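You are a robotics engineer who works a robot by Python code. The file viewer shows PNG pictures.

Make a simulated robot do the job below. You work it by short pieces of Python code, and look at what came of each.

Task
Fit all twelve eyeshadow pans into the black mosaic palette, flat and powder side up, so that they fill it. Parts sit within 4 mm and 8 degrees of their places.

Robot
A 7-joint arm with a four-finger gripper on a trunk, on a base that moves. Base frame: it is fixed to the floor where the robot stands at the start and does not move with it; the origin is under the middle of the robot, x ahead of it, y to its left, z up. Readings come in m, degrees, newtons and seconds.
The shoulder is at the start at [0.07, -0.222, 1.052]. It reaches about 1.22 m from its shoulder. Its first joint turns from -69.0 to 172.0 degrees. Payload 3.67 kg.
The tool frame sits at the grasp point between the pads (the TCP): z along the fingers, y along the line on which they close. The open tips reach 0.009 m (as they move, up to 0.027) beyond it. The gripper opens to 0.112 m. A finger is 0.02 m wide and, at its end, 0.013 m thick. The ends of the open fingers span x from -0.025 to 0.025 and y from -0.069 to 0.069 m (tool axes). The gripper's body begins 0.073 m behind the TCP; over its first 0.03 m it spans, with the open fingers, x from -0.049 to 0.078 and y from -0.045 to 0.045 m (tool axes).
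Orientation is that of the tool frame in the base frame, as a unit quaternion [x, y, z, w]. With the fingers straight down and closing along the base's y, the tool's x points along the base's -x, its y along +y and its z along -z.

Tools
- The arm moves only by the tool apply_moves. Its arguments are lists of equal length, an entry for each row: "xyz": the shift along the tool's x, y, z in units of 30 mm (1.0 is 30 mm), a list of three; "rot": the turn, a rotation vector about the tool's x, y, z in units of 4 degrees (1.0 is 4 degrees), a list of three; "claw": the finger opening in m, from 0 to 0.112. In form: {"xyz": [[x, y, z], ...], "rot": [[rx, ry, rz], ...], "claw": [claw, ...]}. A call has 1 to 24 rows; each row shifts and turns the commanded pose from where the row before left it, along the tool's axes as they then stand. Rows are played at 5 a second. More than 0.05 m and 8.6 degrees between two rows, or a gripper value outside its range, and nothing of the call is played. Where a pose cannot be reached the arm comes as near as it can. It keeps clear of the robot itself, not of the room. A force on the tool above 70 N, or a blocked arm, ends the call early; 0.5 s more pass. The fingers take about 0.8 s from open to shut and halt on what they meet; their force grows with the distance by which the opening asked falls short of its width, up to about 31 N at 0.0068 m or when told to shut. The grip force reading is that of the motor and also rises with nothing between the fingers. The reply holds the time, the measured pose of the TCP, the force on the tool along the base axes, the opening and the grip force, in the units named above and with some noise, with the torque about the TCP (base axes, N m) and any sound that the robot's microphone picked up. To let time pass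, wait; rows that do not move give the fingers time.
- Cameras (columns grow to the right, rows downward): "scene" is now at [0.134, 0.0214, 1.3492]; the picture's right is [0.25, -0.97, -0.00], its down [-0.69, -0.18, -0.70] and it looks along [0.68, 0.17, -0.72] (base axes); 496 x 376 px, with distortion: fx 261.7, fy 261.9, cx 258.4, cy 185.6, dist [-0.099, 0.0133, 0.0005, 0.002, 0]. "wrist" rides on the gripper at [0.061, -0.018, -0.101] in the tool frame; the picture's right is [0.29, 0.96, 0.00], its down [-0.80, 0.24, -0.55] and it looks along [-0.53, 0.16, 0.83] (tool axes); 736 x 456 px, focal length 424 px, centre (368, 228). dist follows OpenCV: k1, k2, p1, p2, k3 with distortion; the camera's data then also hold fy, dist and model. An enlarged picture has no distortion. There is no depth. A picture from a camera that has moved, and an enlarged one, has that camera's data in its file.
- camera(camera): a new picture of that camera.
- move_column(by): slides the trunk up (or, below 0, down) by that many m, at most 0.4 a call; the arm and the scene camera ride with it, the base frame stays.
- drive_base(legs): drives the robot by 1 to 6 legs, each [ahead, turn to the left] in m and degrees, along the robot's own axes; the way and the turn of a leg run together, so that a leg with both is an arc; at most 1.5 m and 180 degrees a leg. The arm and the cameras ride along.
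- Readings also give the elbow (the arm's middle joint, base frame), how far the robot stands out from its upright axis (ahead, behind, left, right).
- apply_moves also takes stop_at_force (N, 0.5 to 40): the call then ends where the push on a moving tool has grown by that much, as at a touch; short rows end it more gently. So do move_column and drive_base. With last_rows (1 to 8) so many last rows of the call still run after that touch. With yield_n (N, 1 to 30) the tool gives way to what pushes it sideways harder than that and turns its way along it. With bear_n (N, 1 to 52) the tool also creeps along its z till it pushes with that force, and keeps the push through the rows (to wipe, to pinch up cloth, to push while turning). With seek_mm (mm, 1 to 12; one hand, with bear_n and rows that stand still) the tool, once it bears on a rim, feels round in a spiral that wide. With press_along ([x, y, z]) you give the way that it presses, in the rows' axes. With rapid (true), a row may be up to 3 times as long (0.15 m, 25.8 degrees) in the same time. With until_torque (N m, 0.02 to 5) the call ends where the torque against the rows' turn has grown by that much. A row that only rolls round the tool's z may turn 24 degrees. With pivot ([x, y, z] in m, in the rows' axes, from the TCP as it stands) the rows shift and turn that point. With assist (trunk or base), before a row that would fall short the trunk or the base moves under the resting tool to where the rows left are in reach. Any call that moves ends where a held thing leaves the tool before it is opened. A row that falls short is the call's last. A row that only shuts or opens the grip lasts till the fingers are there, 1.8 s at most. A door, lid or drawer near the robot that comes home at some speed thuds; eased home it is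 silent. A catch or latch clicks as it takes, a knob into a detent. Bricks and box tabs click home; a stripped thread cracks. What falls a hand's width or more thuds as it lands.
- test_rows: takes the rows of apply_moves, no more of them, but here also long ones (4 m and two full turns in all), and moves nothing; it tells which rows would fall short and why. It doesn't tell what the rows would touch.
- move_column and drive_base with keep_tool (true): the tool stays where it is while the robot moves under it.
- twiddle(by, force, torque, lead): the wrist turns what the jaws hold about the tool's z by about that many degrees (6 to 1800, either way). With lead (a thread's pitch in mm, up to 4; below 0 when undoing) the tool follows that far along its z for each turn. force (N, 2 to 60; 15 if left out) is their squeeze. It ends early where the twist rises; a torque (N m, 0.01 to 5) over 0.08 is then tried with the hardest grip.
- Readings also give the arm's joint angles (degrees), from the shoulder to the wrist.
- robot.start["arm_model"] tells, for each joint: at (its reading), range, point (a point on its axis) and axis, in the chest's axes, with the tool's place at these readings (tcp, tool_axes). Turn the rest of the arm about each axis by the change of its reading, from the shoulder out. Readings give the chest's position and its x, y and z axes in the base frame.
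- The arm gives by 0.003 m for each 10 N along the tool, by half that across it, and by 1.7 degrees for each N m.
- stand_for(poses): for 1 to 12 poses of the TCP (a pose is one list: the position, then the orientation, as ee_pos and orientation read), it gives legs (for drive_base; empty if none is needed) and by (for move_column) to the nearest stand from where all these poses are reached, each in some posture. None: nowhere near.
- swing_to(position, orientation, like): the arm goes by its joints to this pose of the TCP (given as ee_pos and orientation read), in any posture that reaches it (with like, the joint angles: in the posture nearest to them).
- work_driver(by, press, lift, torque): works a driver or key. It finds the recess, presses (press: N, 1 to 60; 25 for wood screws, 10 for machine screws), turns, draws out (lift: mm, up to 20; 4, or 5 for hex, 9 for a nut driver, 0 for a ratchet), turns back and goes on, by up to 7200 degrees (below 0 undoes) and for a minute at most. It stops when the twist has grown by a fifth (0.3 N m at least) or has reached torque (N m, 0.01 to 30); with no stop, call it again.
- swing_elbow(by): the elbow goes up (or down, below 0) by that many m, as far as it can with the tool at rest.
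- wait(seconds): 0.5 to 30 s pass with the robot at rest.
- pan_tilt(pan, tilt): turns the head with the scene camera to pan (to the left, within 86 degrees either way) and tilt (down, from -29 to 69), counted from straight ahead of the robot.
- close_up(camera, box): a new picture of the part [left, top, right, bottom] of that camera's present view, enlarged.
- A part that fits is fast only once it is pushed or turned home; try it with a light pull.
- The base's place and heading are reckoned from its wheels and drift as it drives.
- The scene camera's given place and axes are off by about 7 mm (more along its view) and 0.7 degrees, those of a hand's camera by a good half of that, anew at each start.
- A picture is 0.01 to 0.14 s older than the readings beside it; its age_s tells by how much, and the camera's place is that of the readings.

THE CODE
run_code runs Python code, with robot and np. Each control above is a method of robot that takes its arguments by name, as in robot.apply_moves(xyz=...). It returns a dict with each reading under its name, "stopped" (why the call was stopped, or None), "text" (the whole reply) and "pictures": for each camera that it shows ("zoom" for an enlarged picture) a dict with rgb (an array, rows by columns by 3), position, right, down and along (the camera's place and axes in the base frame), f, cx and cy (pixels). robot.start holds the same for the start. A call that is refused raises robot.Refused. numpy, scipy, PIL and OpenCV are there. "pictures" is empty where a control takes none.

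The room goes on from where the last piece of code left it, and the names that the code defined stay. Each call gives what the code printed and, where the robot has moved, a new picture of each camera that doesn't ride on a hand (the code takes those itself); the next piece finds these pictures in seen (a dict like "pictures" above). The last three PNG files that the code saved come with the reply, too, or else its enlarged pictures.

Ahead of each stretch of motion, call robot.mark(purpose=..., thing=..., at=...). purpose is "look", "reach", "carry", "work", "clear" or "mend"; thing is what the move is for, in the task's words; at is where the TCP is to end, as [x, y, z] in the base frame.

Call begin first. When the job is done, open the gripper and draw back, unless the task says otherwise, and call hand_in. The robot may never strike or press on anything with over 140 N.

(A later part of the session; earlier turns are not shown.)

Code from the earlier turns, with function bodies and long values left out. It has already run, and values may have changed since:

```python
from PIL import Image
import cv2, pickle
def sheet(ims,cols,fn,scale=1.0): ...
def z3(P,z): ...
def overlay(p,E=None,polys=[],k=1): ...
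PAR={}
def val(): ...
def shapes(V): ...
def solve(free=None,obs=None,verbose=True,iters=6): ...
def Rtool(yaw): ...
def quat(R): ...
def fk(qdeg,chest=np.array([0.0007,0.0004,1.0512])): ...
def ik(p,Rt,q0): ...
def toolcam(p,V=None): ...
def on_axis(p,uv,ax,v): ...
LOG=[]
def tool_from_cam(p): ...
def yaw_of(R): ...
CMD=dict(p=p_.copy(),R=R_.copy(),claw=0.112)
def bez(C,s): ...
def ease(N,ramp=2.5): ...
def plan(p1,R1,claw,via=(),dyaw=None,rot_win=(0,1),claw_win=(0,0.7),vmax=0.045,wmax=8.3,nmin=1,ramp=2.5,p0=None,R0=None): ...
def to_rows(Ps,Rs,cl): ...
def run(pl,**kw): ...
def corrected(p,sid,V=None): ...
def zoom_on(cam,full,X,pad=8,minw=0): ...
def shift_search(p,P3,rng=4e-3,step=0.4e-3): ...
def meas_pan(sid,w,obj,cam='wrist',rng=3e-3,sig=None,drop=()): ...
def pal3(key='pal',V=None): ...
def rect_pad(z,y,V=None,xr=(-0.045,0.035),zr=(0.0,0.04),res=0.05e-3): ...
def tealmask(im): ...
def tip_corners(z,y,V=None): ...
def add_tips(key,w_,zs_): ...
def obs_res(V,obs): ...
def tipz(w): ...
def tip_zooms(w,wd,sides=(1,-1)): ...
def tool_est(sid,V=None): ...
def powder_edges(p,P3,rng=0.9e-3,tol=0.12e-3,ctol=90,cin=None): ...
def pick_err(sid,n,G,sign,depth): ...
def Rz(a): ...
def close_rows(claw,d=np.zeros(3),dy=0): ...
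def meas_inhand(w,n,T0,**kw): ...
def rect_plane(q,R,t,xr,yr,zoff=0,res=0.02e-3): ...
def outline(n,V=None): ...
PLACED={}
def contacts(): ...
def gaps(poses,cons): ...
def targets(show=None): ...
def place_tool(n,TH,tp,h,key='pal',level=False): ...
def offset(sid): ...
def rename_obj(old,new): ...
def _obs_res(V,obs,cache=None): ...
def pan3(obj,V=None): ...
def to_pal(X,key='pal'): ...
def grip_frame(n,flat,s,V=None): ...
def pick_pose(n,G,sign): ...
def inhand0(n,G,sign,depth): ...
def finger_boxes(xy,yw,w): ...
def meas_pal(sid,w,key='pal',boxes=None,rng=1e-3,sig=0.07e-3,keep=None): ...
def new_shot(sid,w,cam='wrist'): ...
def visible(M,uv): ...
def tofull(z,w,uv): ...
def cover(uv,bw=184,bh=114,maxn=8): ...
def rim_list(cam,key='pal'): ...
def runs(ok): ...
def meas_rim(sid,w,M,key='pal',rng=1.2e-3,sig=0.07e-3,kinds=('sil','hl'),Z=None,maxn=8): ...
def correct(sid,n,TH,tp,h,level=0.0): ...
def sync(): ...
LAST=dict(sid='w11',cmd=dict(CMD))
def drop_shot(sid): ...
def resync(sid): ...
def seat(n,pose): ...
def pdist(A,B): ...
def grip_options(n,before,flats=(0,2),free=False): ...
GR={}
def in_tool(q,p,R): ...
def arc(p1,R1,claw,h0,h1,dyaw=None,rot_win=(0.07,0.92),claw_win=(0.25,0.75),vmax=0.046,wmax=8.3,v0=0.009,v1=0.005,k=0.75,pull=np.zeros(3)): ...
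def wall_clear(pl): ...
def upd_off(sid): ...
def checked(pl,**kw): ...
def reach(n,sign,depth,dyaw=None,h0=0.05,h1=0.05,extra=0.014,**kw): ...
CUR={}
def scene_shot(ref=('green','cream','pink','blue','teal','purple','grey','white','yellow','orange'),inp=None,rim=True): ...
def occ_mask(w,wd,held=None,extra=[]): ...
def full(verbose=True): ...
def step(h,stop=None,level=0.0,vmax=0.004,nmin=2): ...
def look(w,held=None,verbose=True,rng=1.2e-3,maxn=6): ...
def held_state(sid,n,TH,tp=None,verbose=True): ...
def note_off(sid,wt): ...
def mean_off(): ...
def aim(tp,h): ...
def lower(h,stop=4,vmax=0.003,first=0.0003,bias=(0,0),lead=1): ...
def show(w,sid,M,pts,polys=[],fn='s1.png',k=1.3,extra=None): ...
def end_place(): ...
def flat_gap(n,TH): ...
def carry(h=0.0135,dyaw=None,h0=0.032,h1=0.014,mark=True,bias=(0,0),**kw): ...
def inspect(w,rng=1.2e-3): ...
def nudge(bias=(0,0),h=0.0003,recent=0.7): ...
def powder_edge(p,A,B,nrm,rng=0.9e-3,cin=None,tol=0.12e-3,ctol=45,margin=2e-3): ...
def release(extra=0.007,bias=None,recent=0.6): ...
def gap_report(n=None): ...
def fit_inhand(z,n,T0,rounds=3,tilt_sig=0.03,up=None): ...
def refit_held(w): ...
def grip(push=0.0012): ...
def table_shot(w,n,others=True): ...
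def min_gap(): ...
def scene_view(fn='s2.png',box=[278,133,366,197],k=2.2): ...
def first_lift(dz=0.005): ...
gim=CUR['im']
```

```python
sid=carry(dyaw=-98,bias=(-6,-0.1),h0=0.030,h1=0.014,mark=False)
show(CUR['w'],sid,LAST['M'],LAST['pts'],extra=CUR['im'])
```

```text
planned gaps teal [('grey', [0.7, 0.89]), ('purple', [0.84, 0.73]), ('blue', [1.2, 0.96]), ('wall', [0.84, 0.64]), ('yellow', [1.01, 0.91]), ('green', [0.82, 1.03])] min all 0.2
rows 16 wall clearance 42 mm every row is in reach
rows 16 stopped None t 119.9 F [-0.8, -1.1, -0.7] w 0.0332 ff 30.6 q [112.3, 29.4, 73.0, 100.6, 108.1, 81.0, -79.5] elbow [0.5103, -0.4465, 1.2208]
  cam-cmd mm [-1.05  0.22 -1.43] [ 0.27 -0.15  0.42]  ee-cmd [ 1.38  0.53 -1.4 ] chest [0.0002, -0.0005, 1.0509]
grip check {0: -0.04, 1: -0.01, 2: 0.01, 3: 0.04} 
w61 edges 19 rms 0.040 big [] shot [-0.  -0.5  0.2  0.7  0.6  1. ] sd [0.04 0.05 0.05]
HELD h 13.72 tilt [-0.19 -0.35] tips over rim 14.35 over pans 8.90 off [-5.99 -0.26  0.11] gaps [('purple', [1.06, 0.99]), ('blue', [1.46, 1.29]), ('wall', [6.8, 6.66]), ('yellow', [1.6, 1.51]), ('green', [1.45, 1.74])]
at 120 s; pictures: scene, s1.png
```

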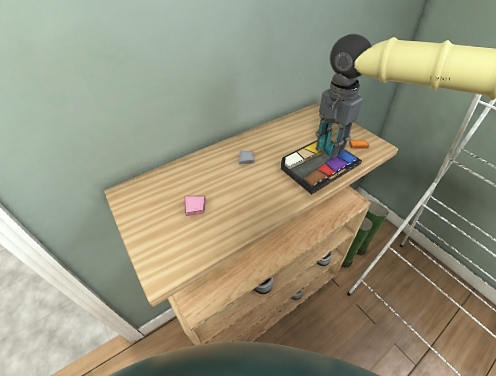

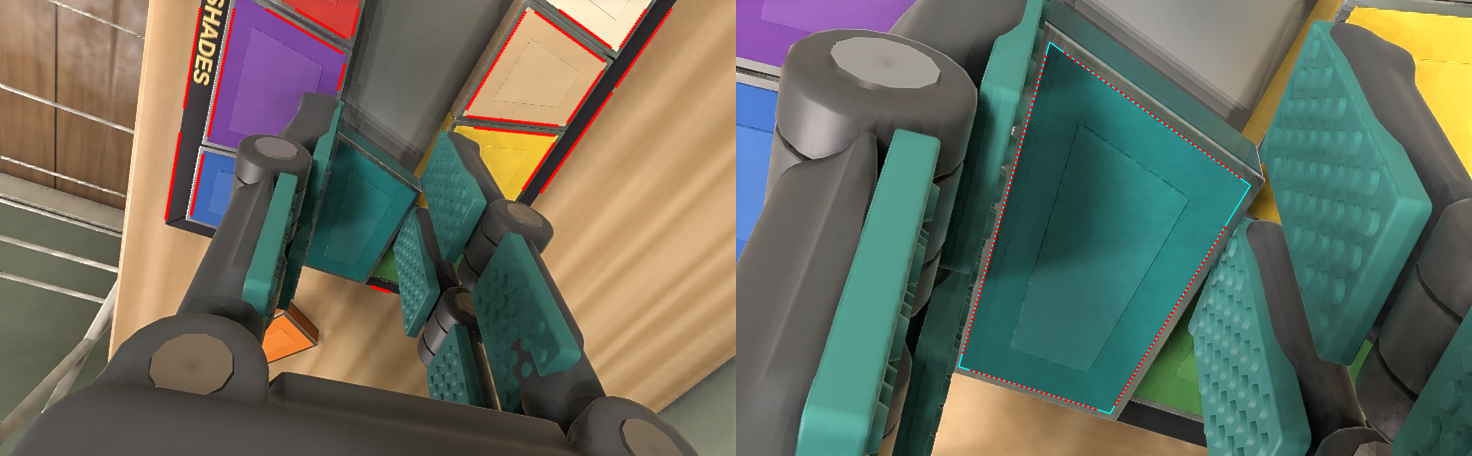

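```python
r=lower(0.0068,bias=(-5.5,0.0))
def slide(h,bias=(0,0),n=3,stop=None):
    p1,R1=aim(CUR['tp']+np.r_[np.array(bias)*1e-3,0],h)
    r,w=run(plan(p1,R1,CMD['claw'],vmax=0.003,nmin=n,ramp=1),**({'stop_at_force':stop} if stop else {}))
    if r['stopped']: LAST['sid']=None
    sid=inspect(w,2e-3 if r['stopped'] else 1.5e-3)
    if r['stopped']:
        p,R=tool_est(sid); CMD['p']=p-mean_off()[0]; LAST['cmd']=dict(CMD)
    else: note_off(sid,1.0)
    return r
if r['stopped'] is None and min_gap()>0.2 and CUR['gripok']:
    r=slide(0.0058,bias=(-0.15,0),stop=3)
show(CUR['w'],CUR['sid'],LAST['M'],LAST['pts'])
```

```text
rows 4 stopped None t 121.0 F [0.4, 0.6, -0.3] w 0.0332 ff 30.4 q [111.9, 29.3, 72.7, 100.6, 107.7, 80.5, -79.5] elbow [0.5117, -0.4481, 1.2172]
  cam-cmd mm [ 0.46  2.13 -0.99] [ 0.33 -0.12  0.54]  ee-cmd [ 0.92  1.36 -1.7 ] chest [0.0002, -0.0005, 1.0509]
grip check {0: -0.04, 1: -0.01, 2: 0.01, 3: 0.04} 
w62 edges 21 rms 0.035 big [] shot [-1.1 -0.8 -0.3 -0.1 -0.8 -0.1] sd [0.03 0.04 0.03]
HELD h 6.19 tilt [-0.18 -0.34] tips over rim 6.82 over pans 1.37 off [-5.2   0.73  0.15] gaps [('purple', [1.95, 1.89]), ('blue', [2.36, 2.22]), ('wall', [6.0, 5.88]), ('yellow', [0.58, 0.5]), ('green', [0.39, 0.71])]
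rows 3 stopped None t 121.9 F [-1.0, -0.5, -0.5] w 0.0332 ff 30.5 q [111.8, 29.5, 72.6, 100.3, 107.6, 80.6, -80.0] elbow [0.51, -0.45, 1.2146]
  cam-cmd mm [-0.7   0.99 -0.8 ] [ 0.25 -0.1   0.61]  ee-cmd [ 0.29  0.28 -0.73] chest [0.0002, -0.0005, 1.0509]
grip check {0: -0.04, 1: -0.01, 2: 0.01, 3: 0.04} 
w63 edges 17 rms 0.027 big [] shot [ 0.5 -0.6  0.   0.6  0.1  0. ] sd [0.04 0.04 0.04]
HELD h 5.88 tilt [-0.15 -0.35] tips over rim 6.50 over pans 1.06 off [-0.3  -0.1   0.17] gaps [('purple', [0.67, 0.61]), ('blue', [1.08, 0.96]), ('wall', [1.1, 0.98]), ('yellow', [1.16, 1.08]), ('green', [0.87, 1.2])]
at 122 s; pictures: scene, s1.png
```

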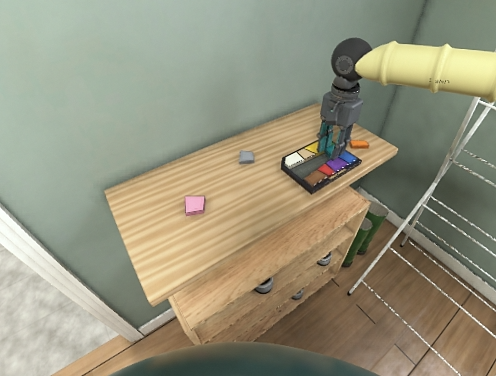

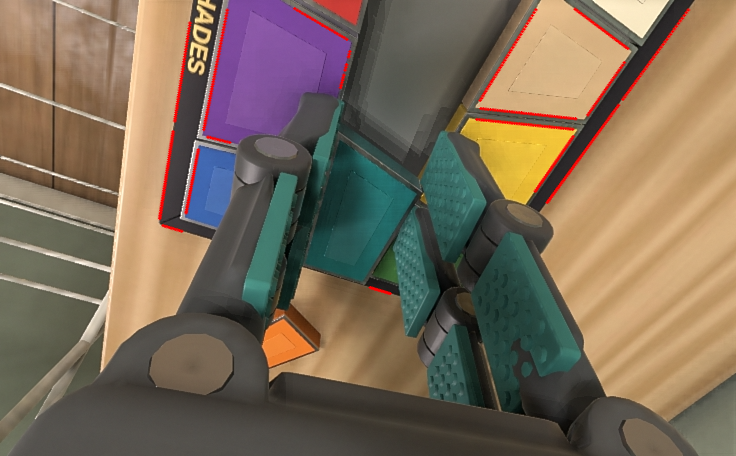

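```python
r=release(); 
show(CUR['w'],CUR['sid'],LAST['M'],LAST['pts'],extra=CUR['im'])
scene_view(box=[320,130,368,166],k=2)
```

```text
rows 1 stopped None t 122.4 F [0.0, -0.5, 0.7] w 0.0404 ff 0.1 q [111.8, 29.6, 72.6, 100.2, 107.6, 80.6, -79.7] elbow [0.51, -0.45, 1.2146]
  cam-cmd mm [ 0.34  0.96 -2.08] [ 0.21 -0.02  0.26]  ee-cmd [ 0.49  0.08 -1.13] chest [0.0001, -0.0004, 1.0509]
in hand: turn [ 0.49 -0.02 -0.43] shift [0.3  0.28 0.15] maxres 9.00 {0: 62, 1: 18, 2: 51}
w64 edges 18 rms 0.093 big [('purple@in', 0, [0.11, 0.35])] shot [ 0.1 -1.2 -0.5 -0.1  0.   0.9] sd [0.04 0.04 0.04]
fit rms 0.059 {'dp': [1.98], 'rimdz': [2.962], 'floordz': [8.408], 'palgeo': [172.961, 121.042, 18.396, 8.435]} [172.07 120.16]
off target [-1.71 -0.04  0.25]
[('teal', 'purple', [0.83, 0.8]), ('teal', 'blue', [1.26, 1.2]), ('teal', 'wall', [2.6, 2.52]), ('teal', 'yellow', [1.21, 1.13]), ('teal', 'green', [0.97, 1.28])]
at 122 s; pictures: scene, s1.png, s2.png
```

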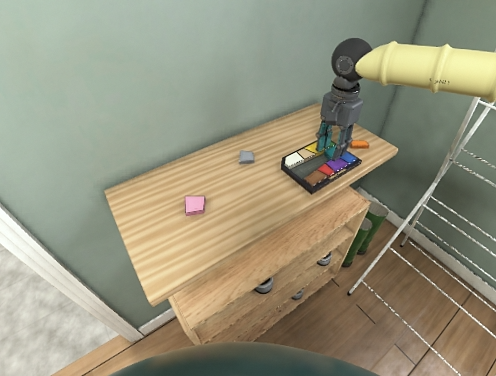

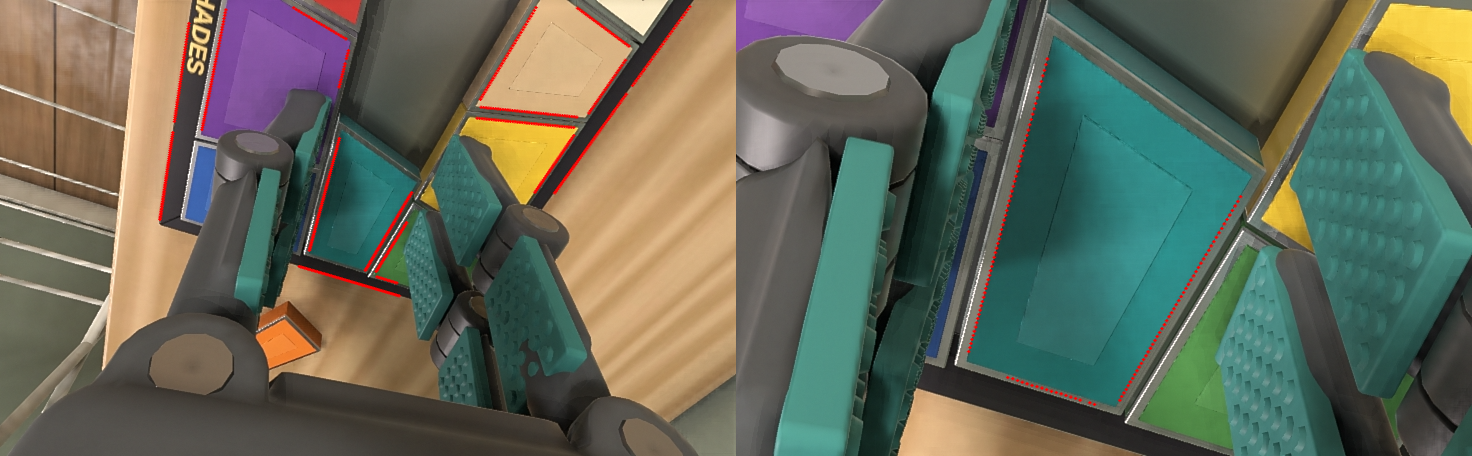

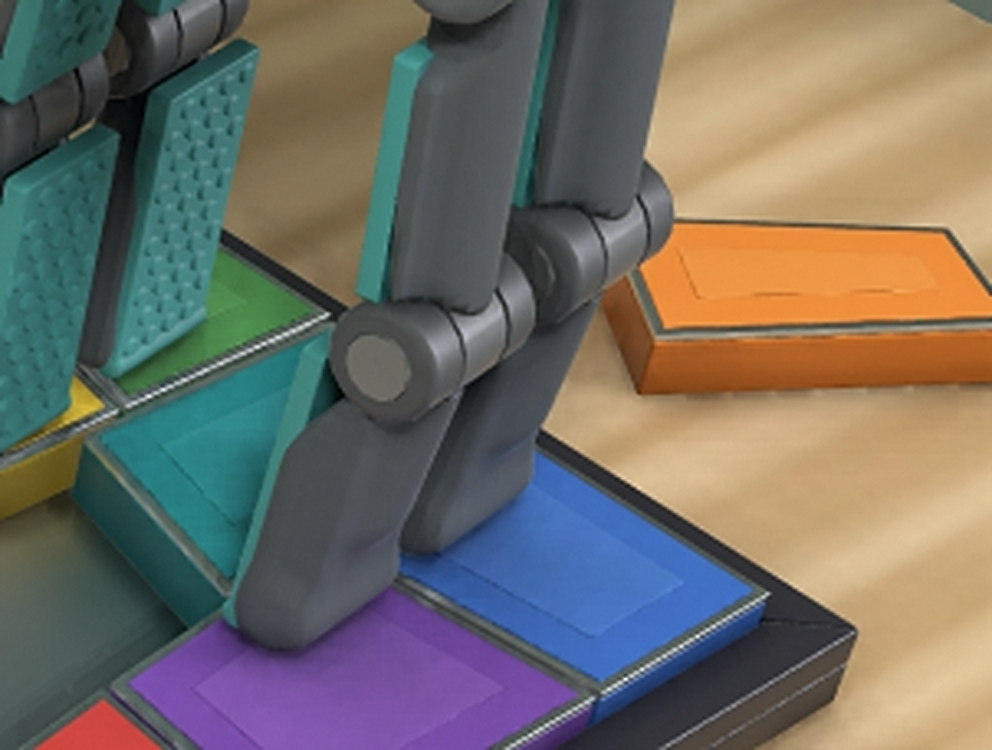

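```python
drop_shot(CUR['sid']); pose=CUR['tp']+[-0.002,0,0]; seat('teal',pose); LAST['sid']=None
CUR['sid']=look(CUR['w'],None,rng=1.5e-3); full(); print('off',((PLACED['teal']-CUR['tp'])*[1000,1000,57.3]).round(2)); gap_report('teal')
P3=pan3('teal@in'); z=zoom_on('wrist',corrected(CUR['w'],CUR['sid']),P3,pad=16)
p,R=tool_est(CUR['sid']); po=PAR['teal@in'][0]; T=(R.T@Rz(np.degrees(po[2])),R.T@(np.r_[po[:2],P3[0,2]]-p)); TH2,im=fit_inhand(z,'teal',T,tilt_sig=0.05)
show(CUR['w'],CUR['sid'],LAST['M'],LAST['pts'],extra=overlay(corrected(z,CUR['sid']),None,[P3]))
```

```text
w65 edges 20 rms 0.083 big [('purple@in', 0, [0.1, 0.34])] shot [-0.1 -1.  -0.5 -0.2  0.1  0.9] sd [0.04 0.04 0.04]
fit rms 0.059 {'dp': [1.987], 'rimdz': [2.95], 'floordz': [8.397], 'palgeo': [172.963, 121.044, 18.396, 8.436]} [172.13 120.2 ]
off [-1.37 -0.02  0.25]
[('teal', 'purple', [0.81, 0.78]), ('teal', 'blue', [1.25, 1.18]), ('teal', 'wall', [2.23, 2.16]), ('teal', 'yellow', [1.18, 1.11]), ('teal', 'green', [0.94, 1.25])]
in hand: turn [ 0.24 -0.04  0.01] shift [-0.03  0.03  0.06] maxres 0.03 {0: 62, 1: 26, 2: 51, 3: 37}
at 122 s; pictures: s1.png
```

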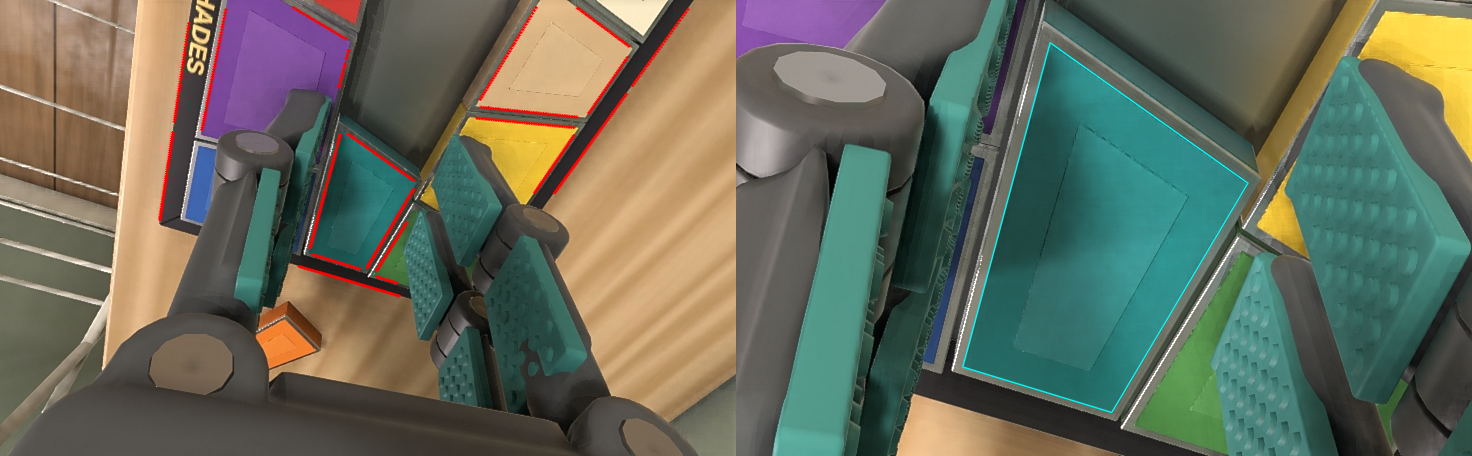

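```python
end_place()
GR['grey']=grip_frame('grey',2,0.0395); print(GR['grey'][2:])
r=reach('grey',1,0.0014,dyaw=46,h0=0.04,h1=0.045)
sheet([CUR['w']['rgb'],CUR['im']],2,'s1.png')
```

```text
(np.float64(0.040095228314292505), {'contact': np.float64(-0.005049160661703899), 'com': np.float64(-0.013853069105519858), 'support': (-0.0395, np.float64(0.009955470533641264)), 'vertex': np.float64(0.0036231865384248286)})
rows 10 wall clearance 80 mm every row is in reach
rows 10 stopped None t 124.8 F [-0.3, 0.3, -0.5] w 0.0545 ff 0.2 q [107.5, 10.1, 79.4, 95.9, 106.5, 81.2, -110.2] elbow [0.5666, -0.2757, 1.2001]
  cam-cmd mm [-0.7   0.62 -0.26] [0.04 0.09 0.37]  ee-cmd [ 0.31 -0.27 -0.2 ] chest [0.0001, -0.0003, 1.0513]
w66 edges 4 res [ 0.03 -0.02  0.   -0.01 -0.03  0.04  0.   -0.01] shot [ 0.2 -0.5 -0.1  0.4 -1.   0.3]
to correct [ 0.29  1.2  -1.1 ] -0.01
at 125 s; pictures: scene, s1.png
```

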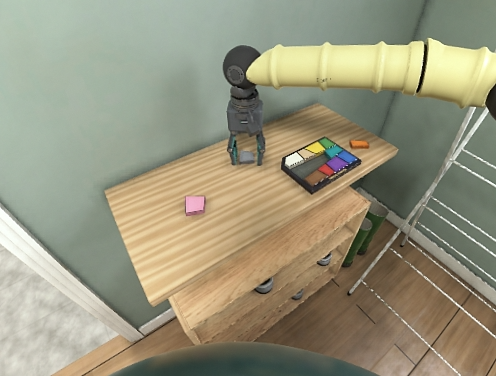

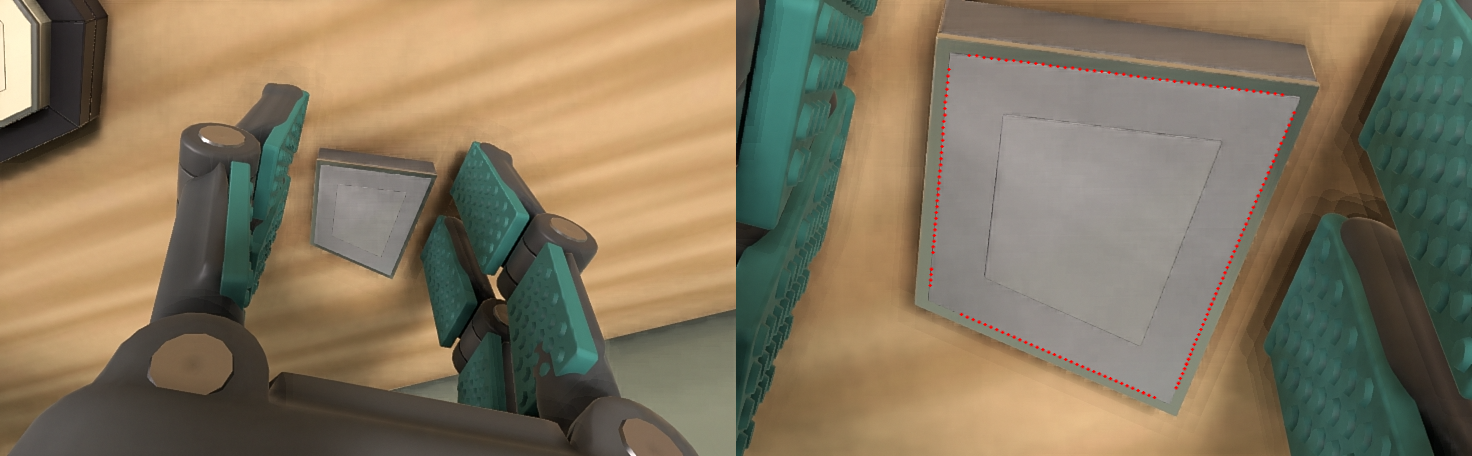

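```python
full(); GR['grey']=grip_frame('grey',2,0.0402)
r=grip(); gim=CUR['im']
if CUR['fitres']<0.1:
    ch=first_lift(); sheet([gim,CUR['im']],2,'s1.png')
else: Image.fromarray(gim).save('s1.png')
```

```text
fit rms 0.059 {'dp': [1.969], 'rimdz': [2.951], 'floordz': [8.397], 'palgeo': [172.96, 121.042, 18.395, 8.435]} [171.98 120.09]
rows 3 stopped None t 125.6 F [-1.2, -0.4, 2.7] w 0.0401 ff 23.8 q [107.5, 10.1, 79.4, 95.9, 106.4, 81.1, -110.1] elbow [0.5638, -0.2778, 1.2002]
  cam-cmd mm [-0.18  0.47  0.65] [ 0.1  -0.01  0.36]  ee-cmd [ 0.84 -0.49  0.79] chest [-0.0, -0.0003, 1.0513]
in hand: turn [0.1  0.24 0.24] shift [ 0.18 -0.13  0.97] maxres 0.03 {0: 21, 1: 36, 2: 43, 3: 44}
flat edge ends (x,y) mm [[-40.1, 19.87], [9.35, 20.08]] angle 0.24
real depth 2.79 planned width 40.2 pad plane 19.85
in hand: turn [0.11 0.09 0.04] shift [ 0.02 -0.   -0.05] maxres 0.03 {0: 24, 1: 33, 2: 43, 3: 43}
rows 3 stopped None t 126.5 F [0.1, 0.6, 0.5] w 0.0401 ff 24.2 q [107.7, 10.2, 79.6, 95.9, 106.8, 81.4, -110.2] elbow [0.5679, -0.2776, 1.2016]
  cam-cmd mm [-0.8  -1.09 -0.96] [0.11 0.11 0.38]  ee-cmd [ 1.34 -1.89 -1.01] chest [0.0001, -0.0003, 1.0513]
in hand: turn [0.11 0.13 0.1 ] shift [ 0.14 -0.04 -0.22] maxres 0.03 {0: 33, 1: 35, 2: 46, 3: 44}
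turned in the fingers by 0.20
at 127 s; pictures: scene, s1.png
```

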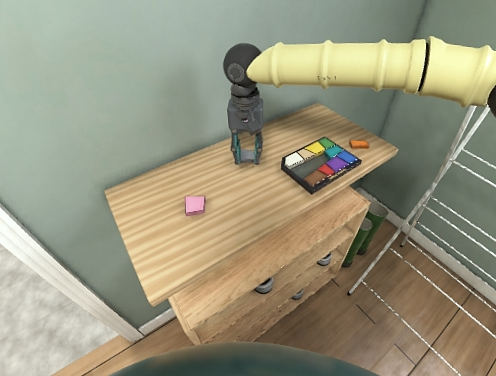

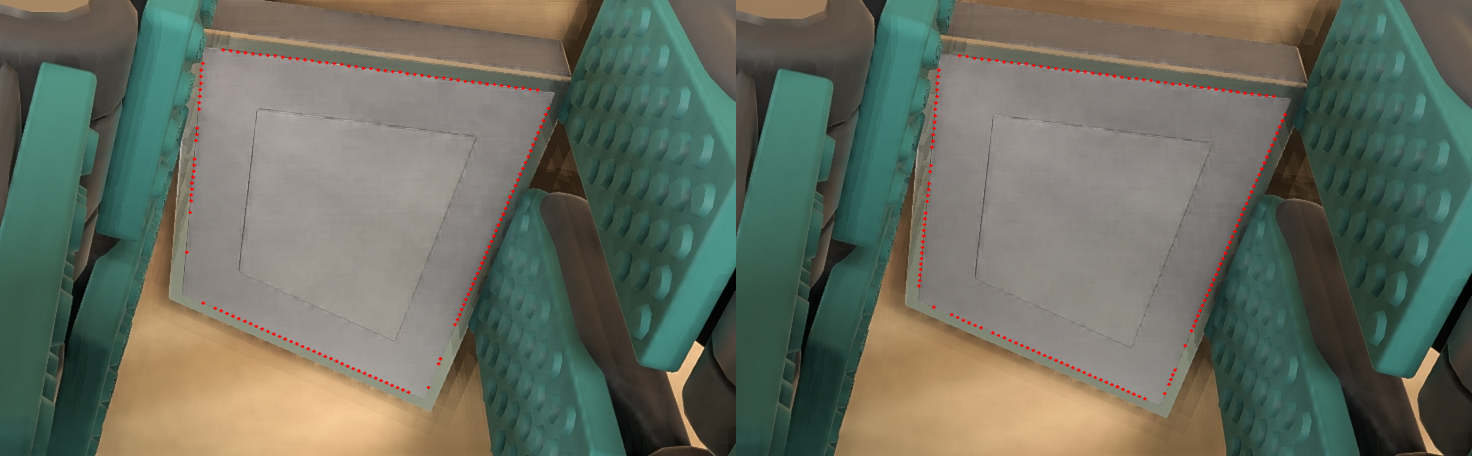

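```python
Ti=inhand0('grey',GR['grey'],1,0.0014); S=z3(shapes(val())['grey'],0)
za=CUR['zh']; zb=zoom_on('wrist',toolcam(CUR['w']),S@Ti[0].T+Ti[1],pad=16)
r=robot.wait(seconds=1.0); print(r['gripper_width'],r['finger_force'],r['mean force'],CMD['claw'])
w=robot.camera(camera='wrist')['pictures']['wrist']; zc=zoom_on('wrist',toolcam(w),S@Ti[0].T+Ti[1],pad=16)
for z in (za,zb,zc): print(z['f'],z['cx'],z['cy']); fit_inhand(z,'grey',CUR['T0'],tilt_sig=0.03)
g=lambda z:cv2.cvtColor(z['rgb'],cv2.COLOR_RGB2GRAY)
sheet([np.dstack([g(za),g(zb),g(zb)]),np.dstack([g(zb),g(zc),g(zc)])],2,'s1.png')
```

```text
0.0401 23.7 [-0.15, -0.29, -0.13] 0.03320383886946007
1341.7 363.2 250.2
in hand: turn [0.26 0.23 0.16] shift [ 0.15 -0.06 -0.24] maxres 0.04 {0: 28, 1: 35, 2: 42, 3: 44}
1341.7 363.2 250.2
in hand: turn [0.09 0.07 0.04] shift [ 0.04  0.01 -0.06] maxres 0.03 {0: 21, 1: 37, 2: 43, 3: 44}
1341.7 363.2 250.2
in hand: turn [0.05 0.05 0.03] shift [ 0.02  0.02 -0.02] maxres 0.03 {0: 21, 1: 37, 2: 43, 3: 44}
at 128 s; pictures: scene, s1.png
```

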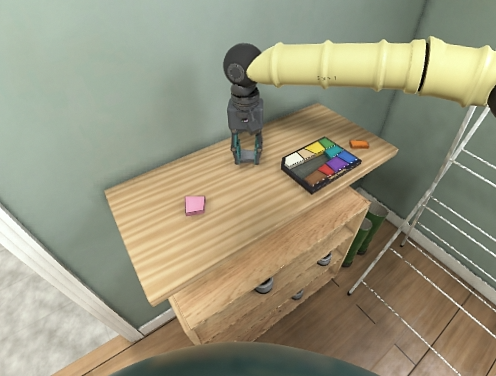

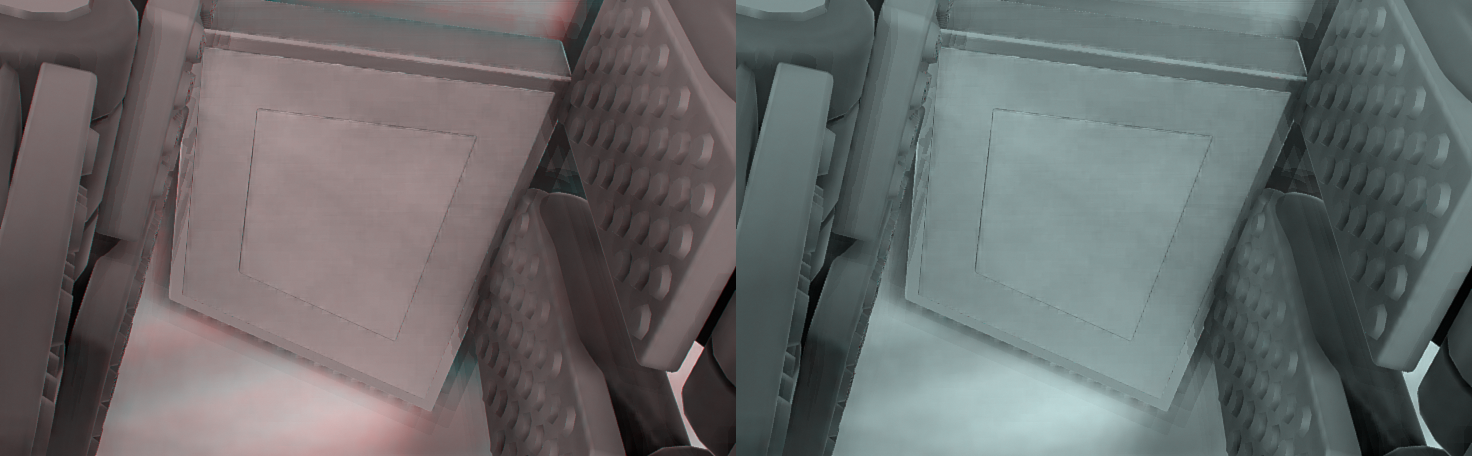

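```python
def targets_shift(shift,show=None):
    old={k:v.copy() for k,v in PLACED.items()}
    for k,d in shift.items(): PLACED[k]=PLACED[k]+[d,0,0]
    T=_targets(show); PLACED.update(old); return T
_targets=targets; SHIFT={'teal':0.0016}
def targets(show=None): return targets_shift(SHIFT,show)
sid=carry(dyaw=-55,bias=(-6,-0.1),h0=0.026,h1=0.010,mark=False,vmax=0.03)
show(CUR['w'],sid,LAST['M'],LAST['pts'],extra=CUR['im'])
```

```text
planned gaps grey [('pink', [0.78, 0.72]), ('red', [0.8, 0.68]), ('purple', [0.7, 0.7]), ('teal', [0.81, 0.87]), ('cream', [0.59, 0.53]), ('yellow', [0.98, 0.76])] min all 0.21
rows 11 wall clearance 81 mm every row is in reach
rows 11 stopped None t 130.0 F [0.5, 0.4, -0.8] w 0.0401 ff 24.4 q [114.2, 27.5, 72.2, 104.2, 109.3, 79.3, -66.6] elbow [0.5093, -0.4294, 1.2372]
  cam-cmd mm [ 0.28  0.51 -1.05] [-0.01 -0.01  0.57]  ee-cmd [ 1.73 -0.26 -1.86] chest [0.0001, -0.0003, 1.0513]
grip check {0: 0.06, 1: 0.05, 2: -0.01, 3: 0.06} 
w67 edges 21 rms 0.031 big [] shot [ 0.3 -0.4 -1.3  0.3  0.2  0.3] sd [0.04 0.04 0.04]
HELD h 13.53 tilt [ 0.21 -0.1 ] tips over rim 16.17 over pans 10.72 off [-5.22 -0.06 -0.01] gaps [('red', [1.29, 1.16]), ('purple', [1.12, 1.11]), ('teal', [4.3, 4.35]), ('cream', [0.94, 0.88]), ('yellow', [1.31, 1.08])]
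at 130 s; pictures: scene, s1.png
```

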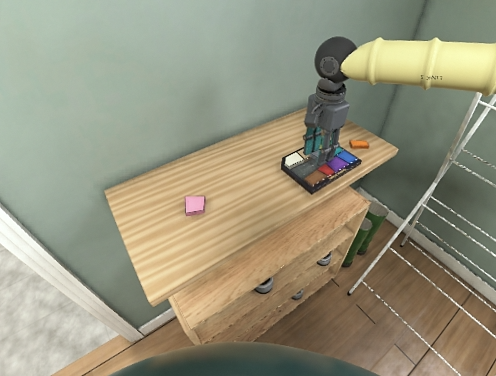

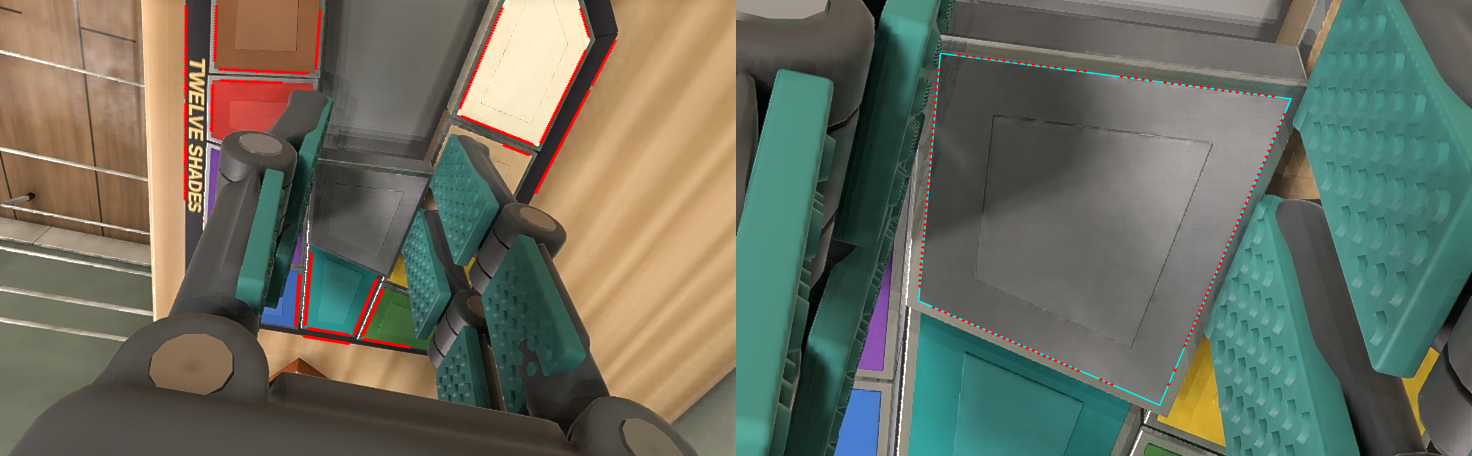

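```python
VER={}
def repose(n,d=(0,0,0)):
    VER[n]=VER.get(n,0)+1; rename_obj(n+'@in',n+'@in%d'%VER[n]); seat(n,PLACED[n]+np.array(d))
r=lower(0.0048,bias=(-6.5,-0.3))
if r['stopped'] is None and min_gap()>0.15 and CUR['gripok']:
    repose('teal',(0.0013,0,0))
    r=slide(0.0039,bias=(0.6,0),n=4,stop=3); gap_report('teal')
show(CUR['w'],CUR['sid'],LAST['M'],LAST['pts'])
```

```text
rows 4 stopped None t 131.2 F [-0.6, -0.6, -0.6] w 0.0401 ff 24.3 q [113.7, 27.5, 71.8, 104.7, 108.7, 78.6, -66.2] elbow [0.5126, -0.4329, 1.2324]
  cam-cmd mm [-1.28  0.17 -1.  ] [ 0.02 -0.15  0.52]  ee-cmd [ 1.13 -0.31 -1.64] chest [0.0001, -0.0005, 1.0513]
grip check {0: 0.06, 1: 0.01, 2: -0.01, 3: 0.06} 
w68 edges 22 rms 0.030 big [] shot [ 0.5  1.2  0.7  1.4  0.3 -0.4] sd [0.03 0.04 0.03]
HELD h 4.19 tilt [ 0.16 -0.14] tips over rim 6.78 over pans 1.33 off [-6.32 -0.79  0.07] gaps [('red', [0.65, 0.54]), ('purple', [0.48, 0.51]), ('teal', [5.13, 5.24]), ('cream', [1.73, 1.7]), ('yellow', [2.06, 1.87])]
rows 4 stopped None t 132.3 F [-0.8, 0.6, 0.3] w 0.0401 ff 24.6 q [113.5, 27.9, 71.8, 104.0, 108.9, 78.5, -66.8] elbow [0.5122, -0.4356, 1.2309]
  cam-cmd mm [ 0.67  0.7  -1.09] [0.5  0.09 0.12]  ee-cmd [ 2.72 -0.47 -2.26] chest [0.0001, -0.0004, 1.0513]
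grip check {0: 0.06, 1: 0.02, 2: -0.02, 3: 0.06} 
w69 edges 20 rms 0.024 big [] shot [ 0.7  0.3  0.4 -0.6 -0.3  0.3] sd [0.03 0.04 0.04]
HELD h 4.11 tilt [ 0.35 -0.62] tips over rim 6.52 over pans 1.07 off [ 0.5  -0.3  -0.39] gaps [('red', [0.6, 0.41]), ('purple', [0.44, 0.26]), ('teal', [-0.52, -0.52]), ('cream', [0.83, 0.63]), ('yellow', [1.42, 1.0])]
[('teal', 'purple', [0.67, 0.55]), ('teal', 'blue', [1.02, 0.74]), ('teal', 'wall', [1.52, 1.3]), ('teal', 'yellow', [1.3, 1.19]), ('teal', 'green', [1.28, 1.34])]
at 132 s; pictures: scene, s1.png
```

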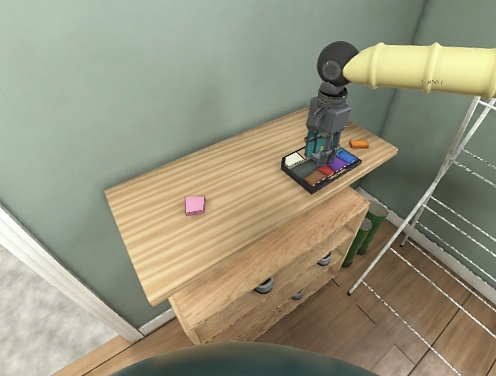

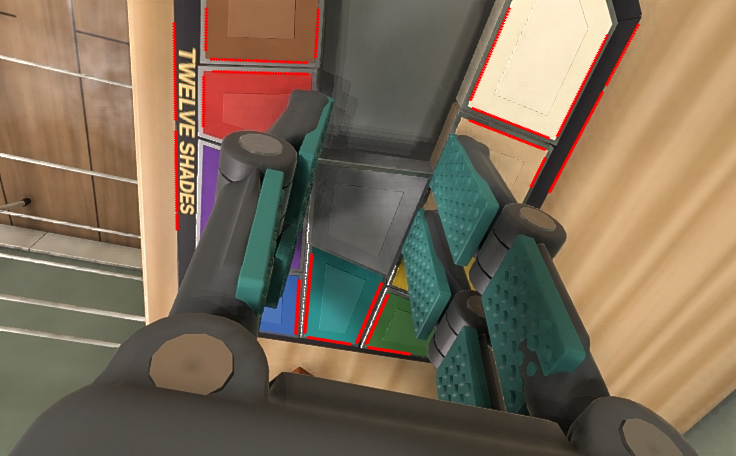

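```python
repose('teal',(0.0005,0,0))
def release(extra=0.007,bias=None,recent=0.6,guess=(0,0,0)):
    n=CUR['n']; sid=CUR['sid']; pose,h,_,_=held_state(sid,n,CUR['TH'],CUR['tp'],False); wd=LOG[-1]['r']['gripper_width']; p,R=tool_est(sid)
    Ps,Rs,cl=[CMD['p']],[CMD['R']],[wd+extra]
    if bias is not None:
        tp=CUR['tp']+np.r_[np.array(bias)*1e-3,0]; pa,Ra=aim(tp,h); pb,Rb=correct(sid,n,CUR['TH'],tp,h); p1=pa*(1-recent)+pb*recent; p1[2]=pb[2]; pose=tp
        R1=Rz(recent*((yaw_of(Rb)-yaw_of(Ra)+180)%360-180))@Ra; Ps,Rs,cl=[p1]*3,[R1]*3,[CMD['claw'],CMD['claw'],wd+extra]
    else: robot.mark(purpose='clear',thing=n+' eyeshadow pan',at=(CMD['p']+[0,0,0.02]).tolist())
    r,w=run((Ps,Rs,cl))
    seat(n,pose+np.array(guess)); sid=look(w,None,rng=1.5e-3); CUR.update(sid=sid,w=w); upd_off(sid); full()
    P3=pan3(n+'@in'); z=zoom_on('wrist',corrected(w,sid),P3,pad=16); p,R=tool_est(sid); po=PAR[n+'@in'][0]
    TH2,im=fit_inhand(z,n,(R.T@Rz(np.degrees(po[2])),R.T@(np.r_[po[:2],P3[0,2]]-p)),tilt_sig=0.05); CUR['im']=overlay(corrected(z,sid),None,[P3])
    print('off target',((PLACED[n]-CUR['tp'])*[1000,1000,57.3]).round(2)); gap_report(n); return r
r=release(bias=(1.2,-0.05),guess=(-0.001,0,0)); gap_report('teal')
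show(CUR['w'],CUR['sid'],LAST['M'],LAST['pts'],extra=CUR['im'])
```

```text
rows 3 stopped None t 133.2 F [0.2, -0.1, -0.7] w 0.0467 ff 0.1 q [113.6, 27.7, 71.7, 103.8, 108.8, 78.8, -67.3] elbow [0.5089, -0.4334, 1.2308]
  cam-cmd mm [ 1.82  0.95 -0.26] [ 0.05 -0.03  0.36]  ee-cmd [ 2.71 -0.16 -1.46] chest [0.0001, -0.0002, 1.0513]
w70 edges 27 rms 0.047 big [] shot [ 1.   0.8  0.5 -0.9 -0.1 -0.2] sd [0.03 0.03 0.03]
fit rms 0.058 {'dp': [1.913], 'rimdz': [2.931], 'floordz': [8.376], 'palgeo': [172.951, 121.047, 18.387, 8.435]} [171.54 119.72]
in hand: turn [-0.06 -0.04 -0.04] shift [-0.29  0.06  0.48] maxres 0.02 {0: 37, 1: 28, 2: 51, 3: 42}
off target [0.88 0.12 0.4 ]
[('grey', 'red', [0.69, 0.63]), ('grey', 'purple', [0.68, 0.86]), ('grey', 'teal', [-0.03, 0.14]), ('grey', 'cream', [0.47, 0.55]), ('grey', 'yellow', [0.66, 0.64])]
[('grey', 'teal', [-0.03, 0.14]), ('teal', 'purple', [0.25, 0.3]), ('teal', 'blue', [0.77, 0.86]), ('teal', 'wall', [0.74, 0.77]), ('teal', 'yellow', [1.48, 1.43]), ('teal', 'green', [1.1, 1.52])]
at 133 s; pictures: scene, s1.png
```

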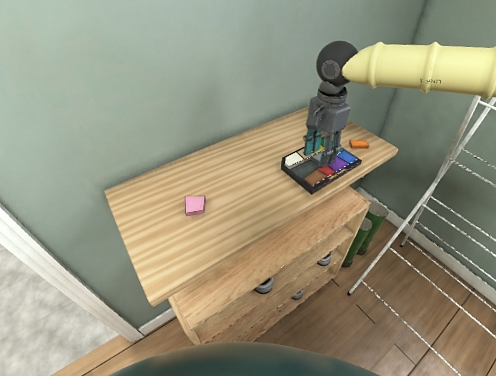

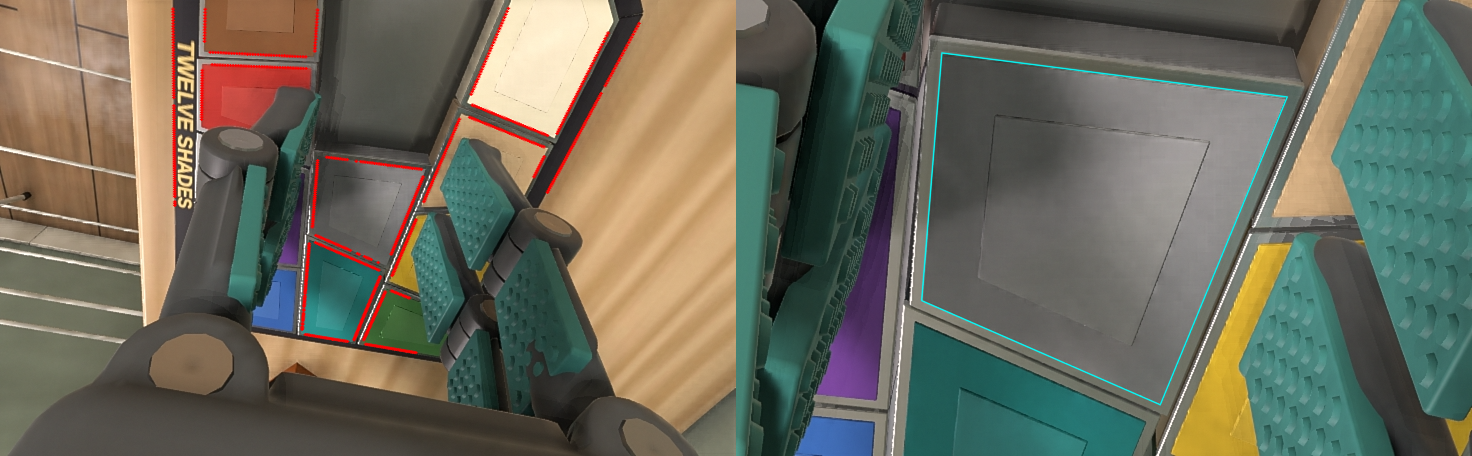

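```python
end_place(); SHIFT.clear()
GR['pink']=grip_frame('pink',0,0.0133); print(GR['pink'][2:]); targets('pink'); targets('orange')
r=reach('pink',-1,0.0018,dyaw=-111,h0=0.04,h1=0.045)
sheet([CUR['w']['rgb'],CUR['im']],2,'s1.png'); scene_view()
```

```text
(np.float64(0.04730717619759103), {'contact': np.float64(0.005017178172269776), 'com': np.float64(0.015347993582953674), 'support': (-0.0133, np.float64(0.0402660545216829)), 'vertex': np.float64(-0.0028602377613430024)})
planned gaps pink [('orange', [1.18, 1.22]), ('brown', [0.68, 0.54]), ('red', [1.04, 0.69]), ('grey', [1.12, 0.83]), ('white', [0.95, 0.83]), ('cream', [0.59, 0.53])] min all -0.03
planned gaps orange [('brown', [0.83, 0.73]), ('pink', [1.18, 1.22]), ('white', [0.86, 0.72]), ('wall', [1.16, 1.14])] min all -0.03
rows 17 wall clearance 93 mm every row is in reach
rows 17 stopped None t 137.1 F [-0.3, 0.4, -0.4] w 0.0611 ff 0.0 q [129.8, -3.9, 66.1, 107.3, 126.3, 58.2, 64.4] elbow [0.4765, -0.15, 1.3735]
  cam-cmd mm [0.87 0.81 0.85] [ 0.28 -0.18  0.63]  ee-cmd [ 1.77 -0.68 -1.19] chest [-0.0, 0.0, 1.0513]
w71 edges 4 res [ 0.01  0.01 -0.01 -0.02  0.02  0.01  0.01 -0.03] shot [-0.4  0.5 -1.1  0.8 -1.2 -0.3]
to correct [-1.63  0.65 -1.69] -0.24
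at 137 s; pictures: scene, s1.png, s2.png
```

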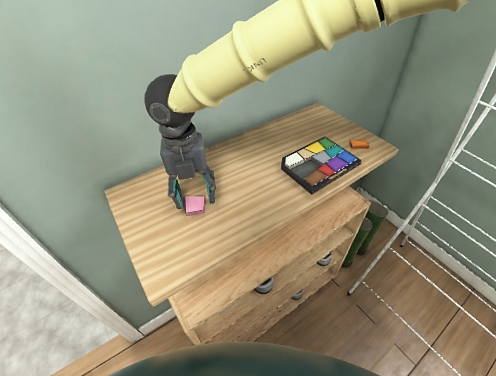

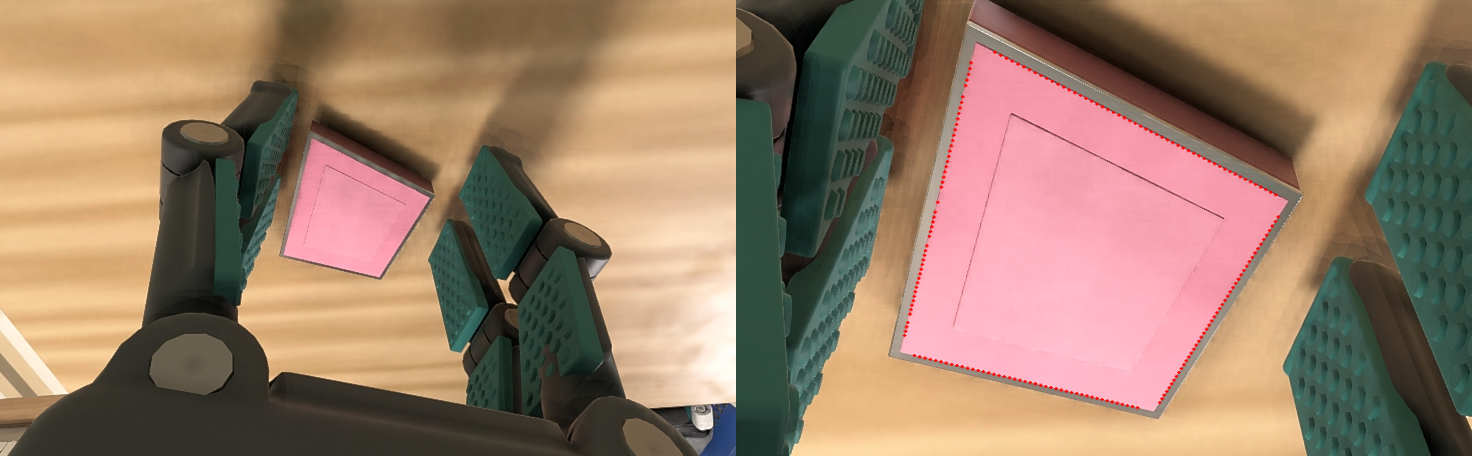

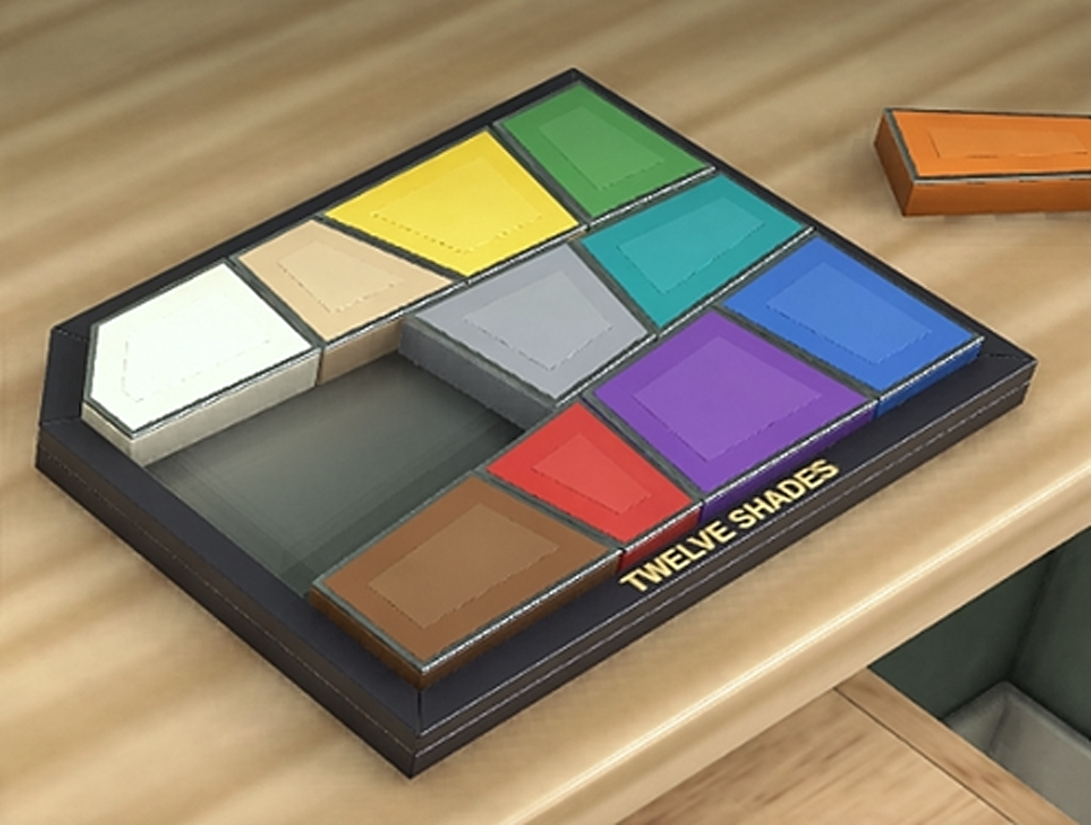

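```python
import inspect as _I
full(); r=grip(); print(CUR['fitres'], r['gripper_width'], r['contact_force'])
CUR['im'] if False else None
from PIL import Image
im=CUR['im']
(Image.fromarray(im) if isinstance(im,np.ndarray) else im).save('a.png')
```

```text
fit rms 0.057 {'dp': [1.914], 'rimdz': [2.928], 'floordz': [8.373], 'palgeo': [172.954, 121.048, 18.387, 8.435]} [171.55 119.74]
rows 3 stopped None t 138.3 F [-0.1, 0.4, 0.5] w 0.0473 ff 30.1 q [129.9, -3.9, 66.0, 107.5, 126.3, 58.0, 64.9] elbow [0.4765, -0.15, 1.3735]
  cam-cmd mm [ 0.65 -0.62  0.71] [ 0.2  -0.17  0.28]  ee-cmd [ 1.73 -0.65  0.8 ] chest [0.0001, -0.0002, 1.0512]
in hand: turn [-0.11 -0.14 -0.28] shift [-0.32  0.45  0.68] maxres 0.02 {0: 48, 1: 44, 2: 46, 3: 53}
flat edge ends (x,y) mm [[12.85, -23.34], [-40.69, -23.08]] angle 0.28
real depth 3.45 planned width 47.3 pad plane 23.45
0.01757009983082579 0.0473 [-0.1, 0.4, 0.5]
at 138 s; pictures: scene, a.png
```

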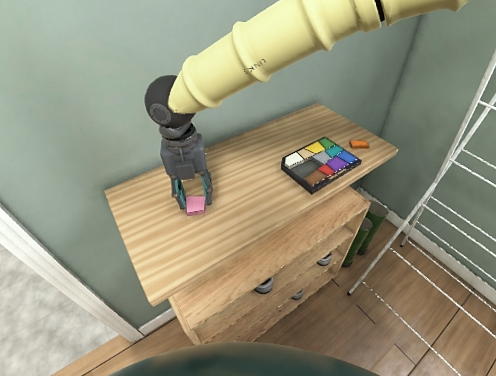

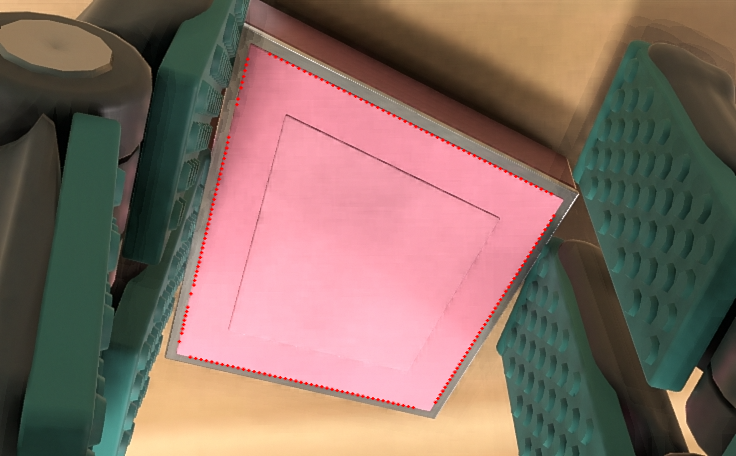

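```python
ch=first_lift()
im=CUR['im']
(Image.fromarray(im) if isinstance(im,np.ndarray) else im).save('a.png')
```

```text
in hand: turn [0.03 0.05 0.01] shift [ 0.02 -0.01 -0.04] maxres 0.02 {0: 47, 1: 44, 2: 46, 3: 53}
rows 3 stopped None t 139.0 F [0.4, 0.1, -0.4] w 0.0473 ff 31.1 q [130.0, -3.7, 66.2, 107.4, 126.5, 58.3, 64.8] elbow [0.4776, -0.1545, 1.3698]
  cam-cmd mm [1.92 0.01 0.42] [ 0.35 -0.14  0.44]  ee-cmd [ 1.53 -1.25 -1.3 ] chest [0.0001, -0.0002, 1.0512]
in hand: turn [0.02 0.   0.02] shift [ 0.01 -0.01 -0.02] maxres 0.03 {0: 44, 1: 44, 2: 46, 3: 53}
turned in the fingers by 0.03
at 139 s; pictures: scene, a.png
```

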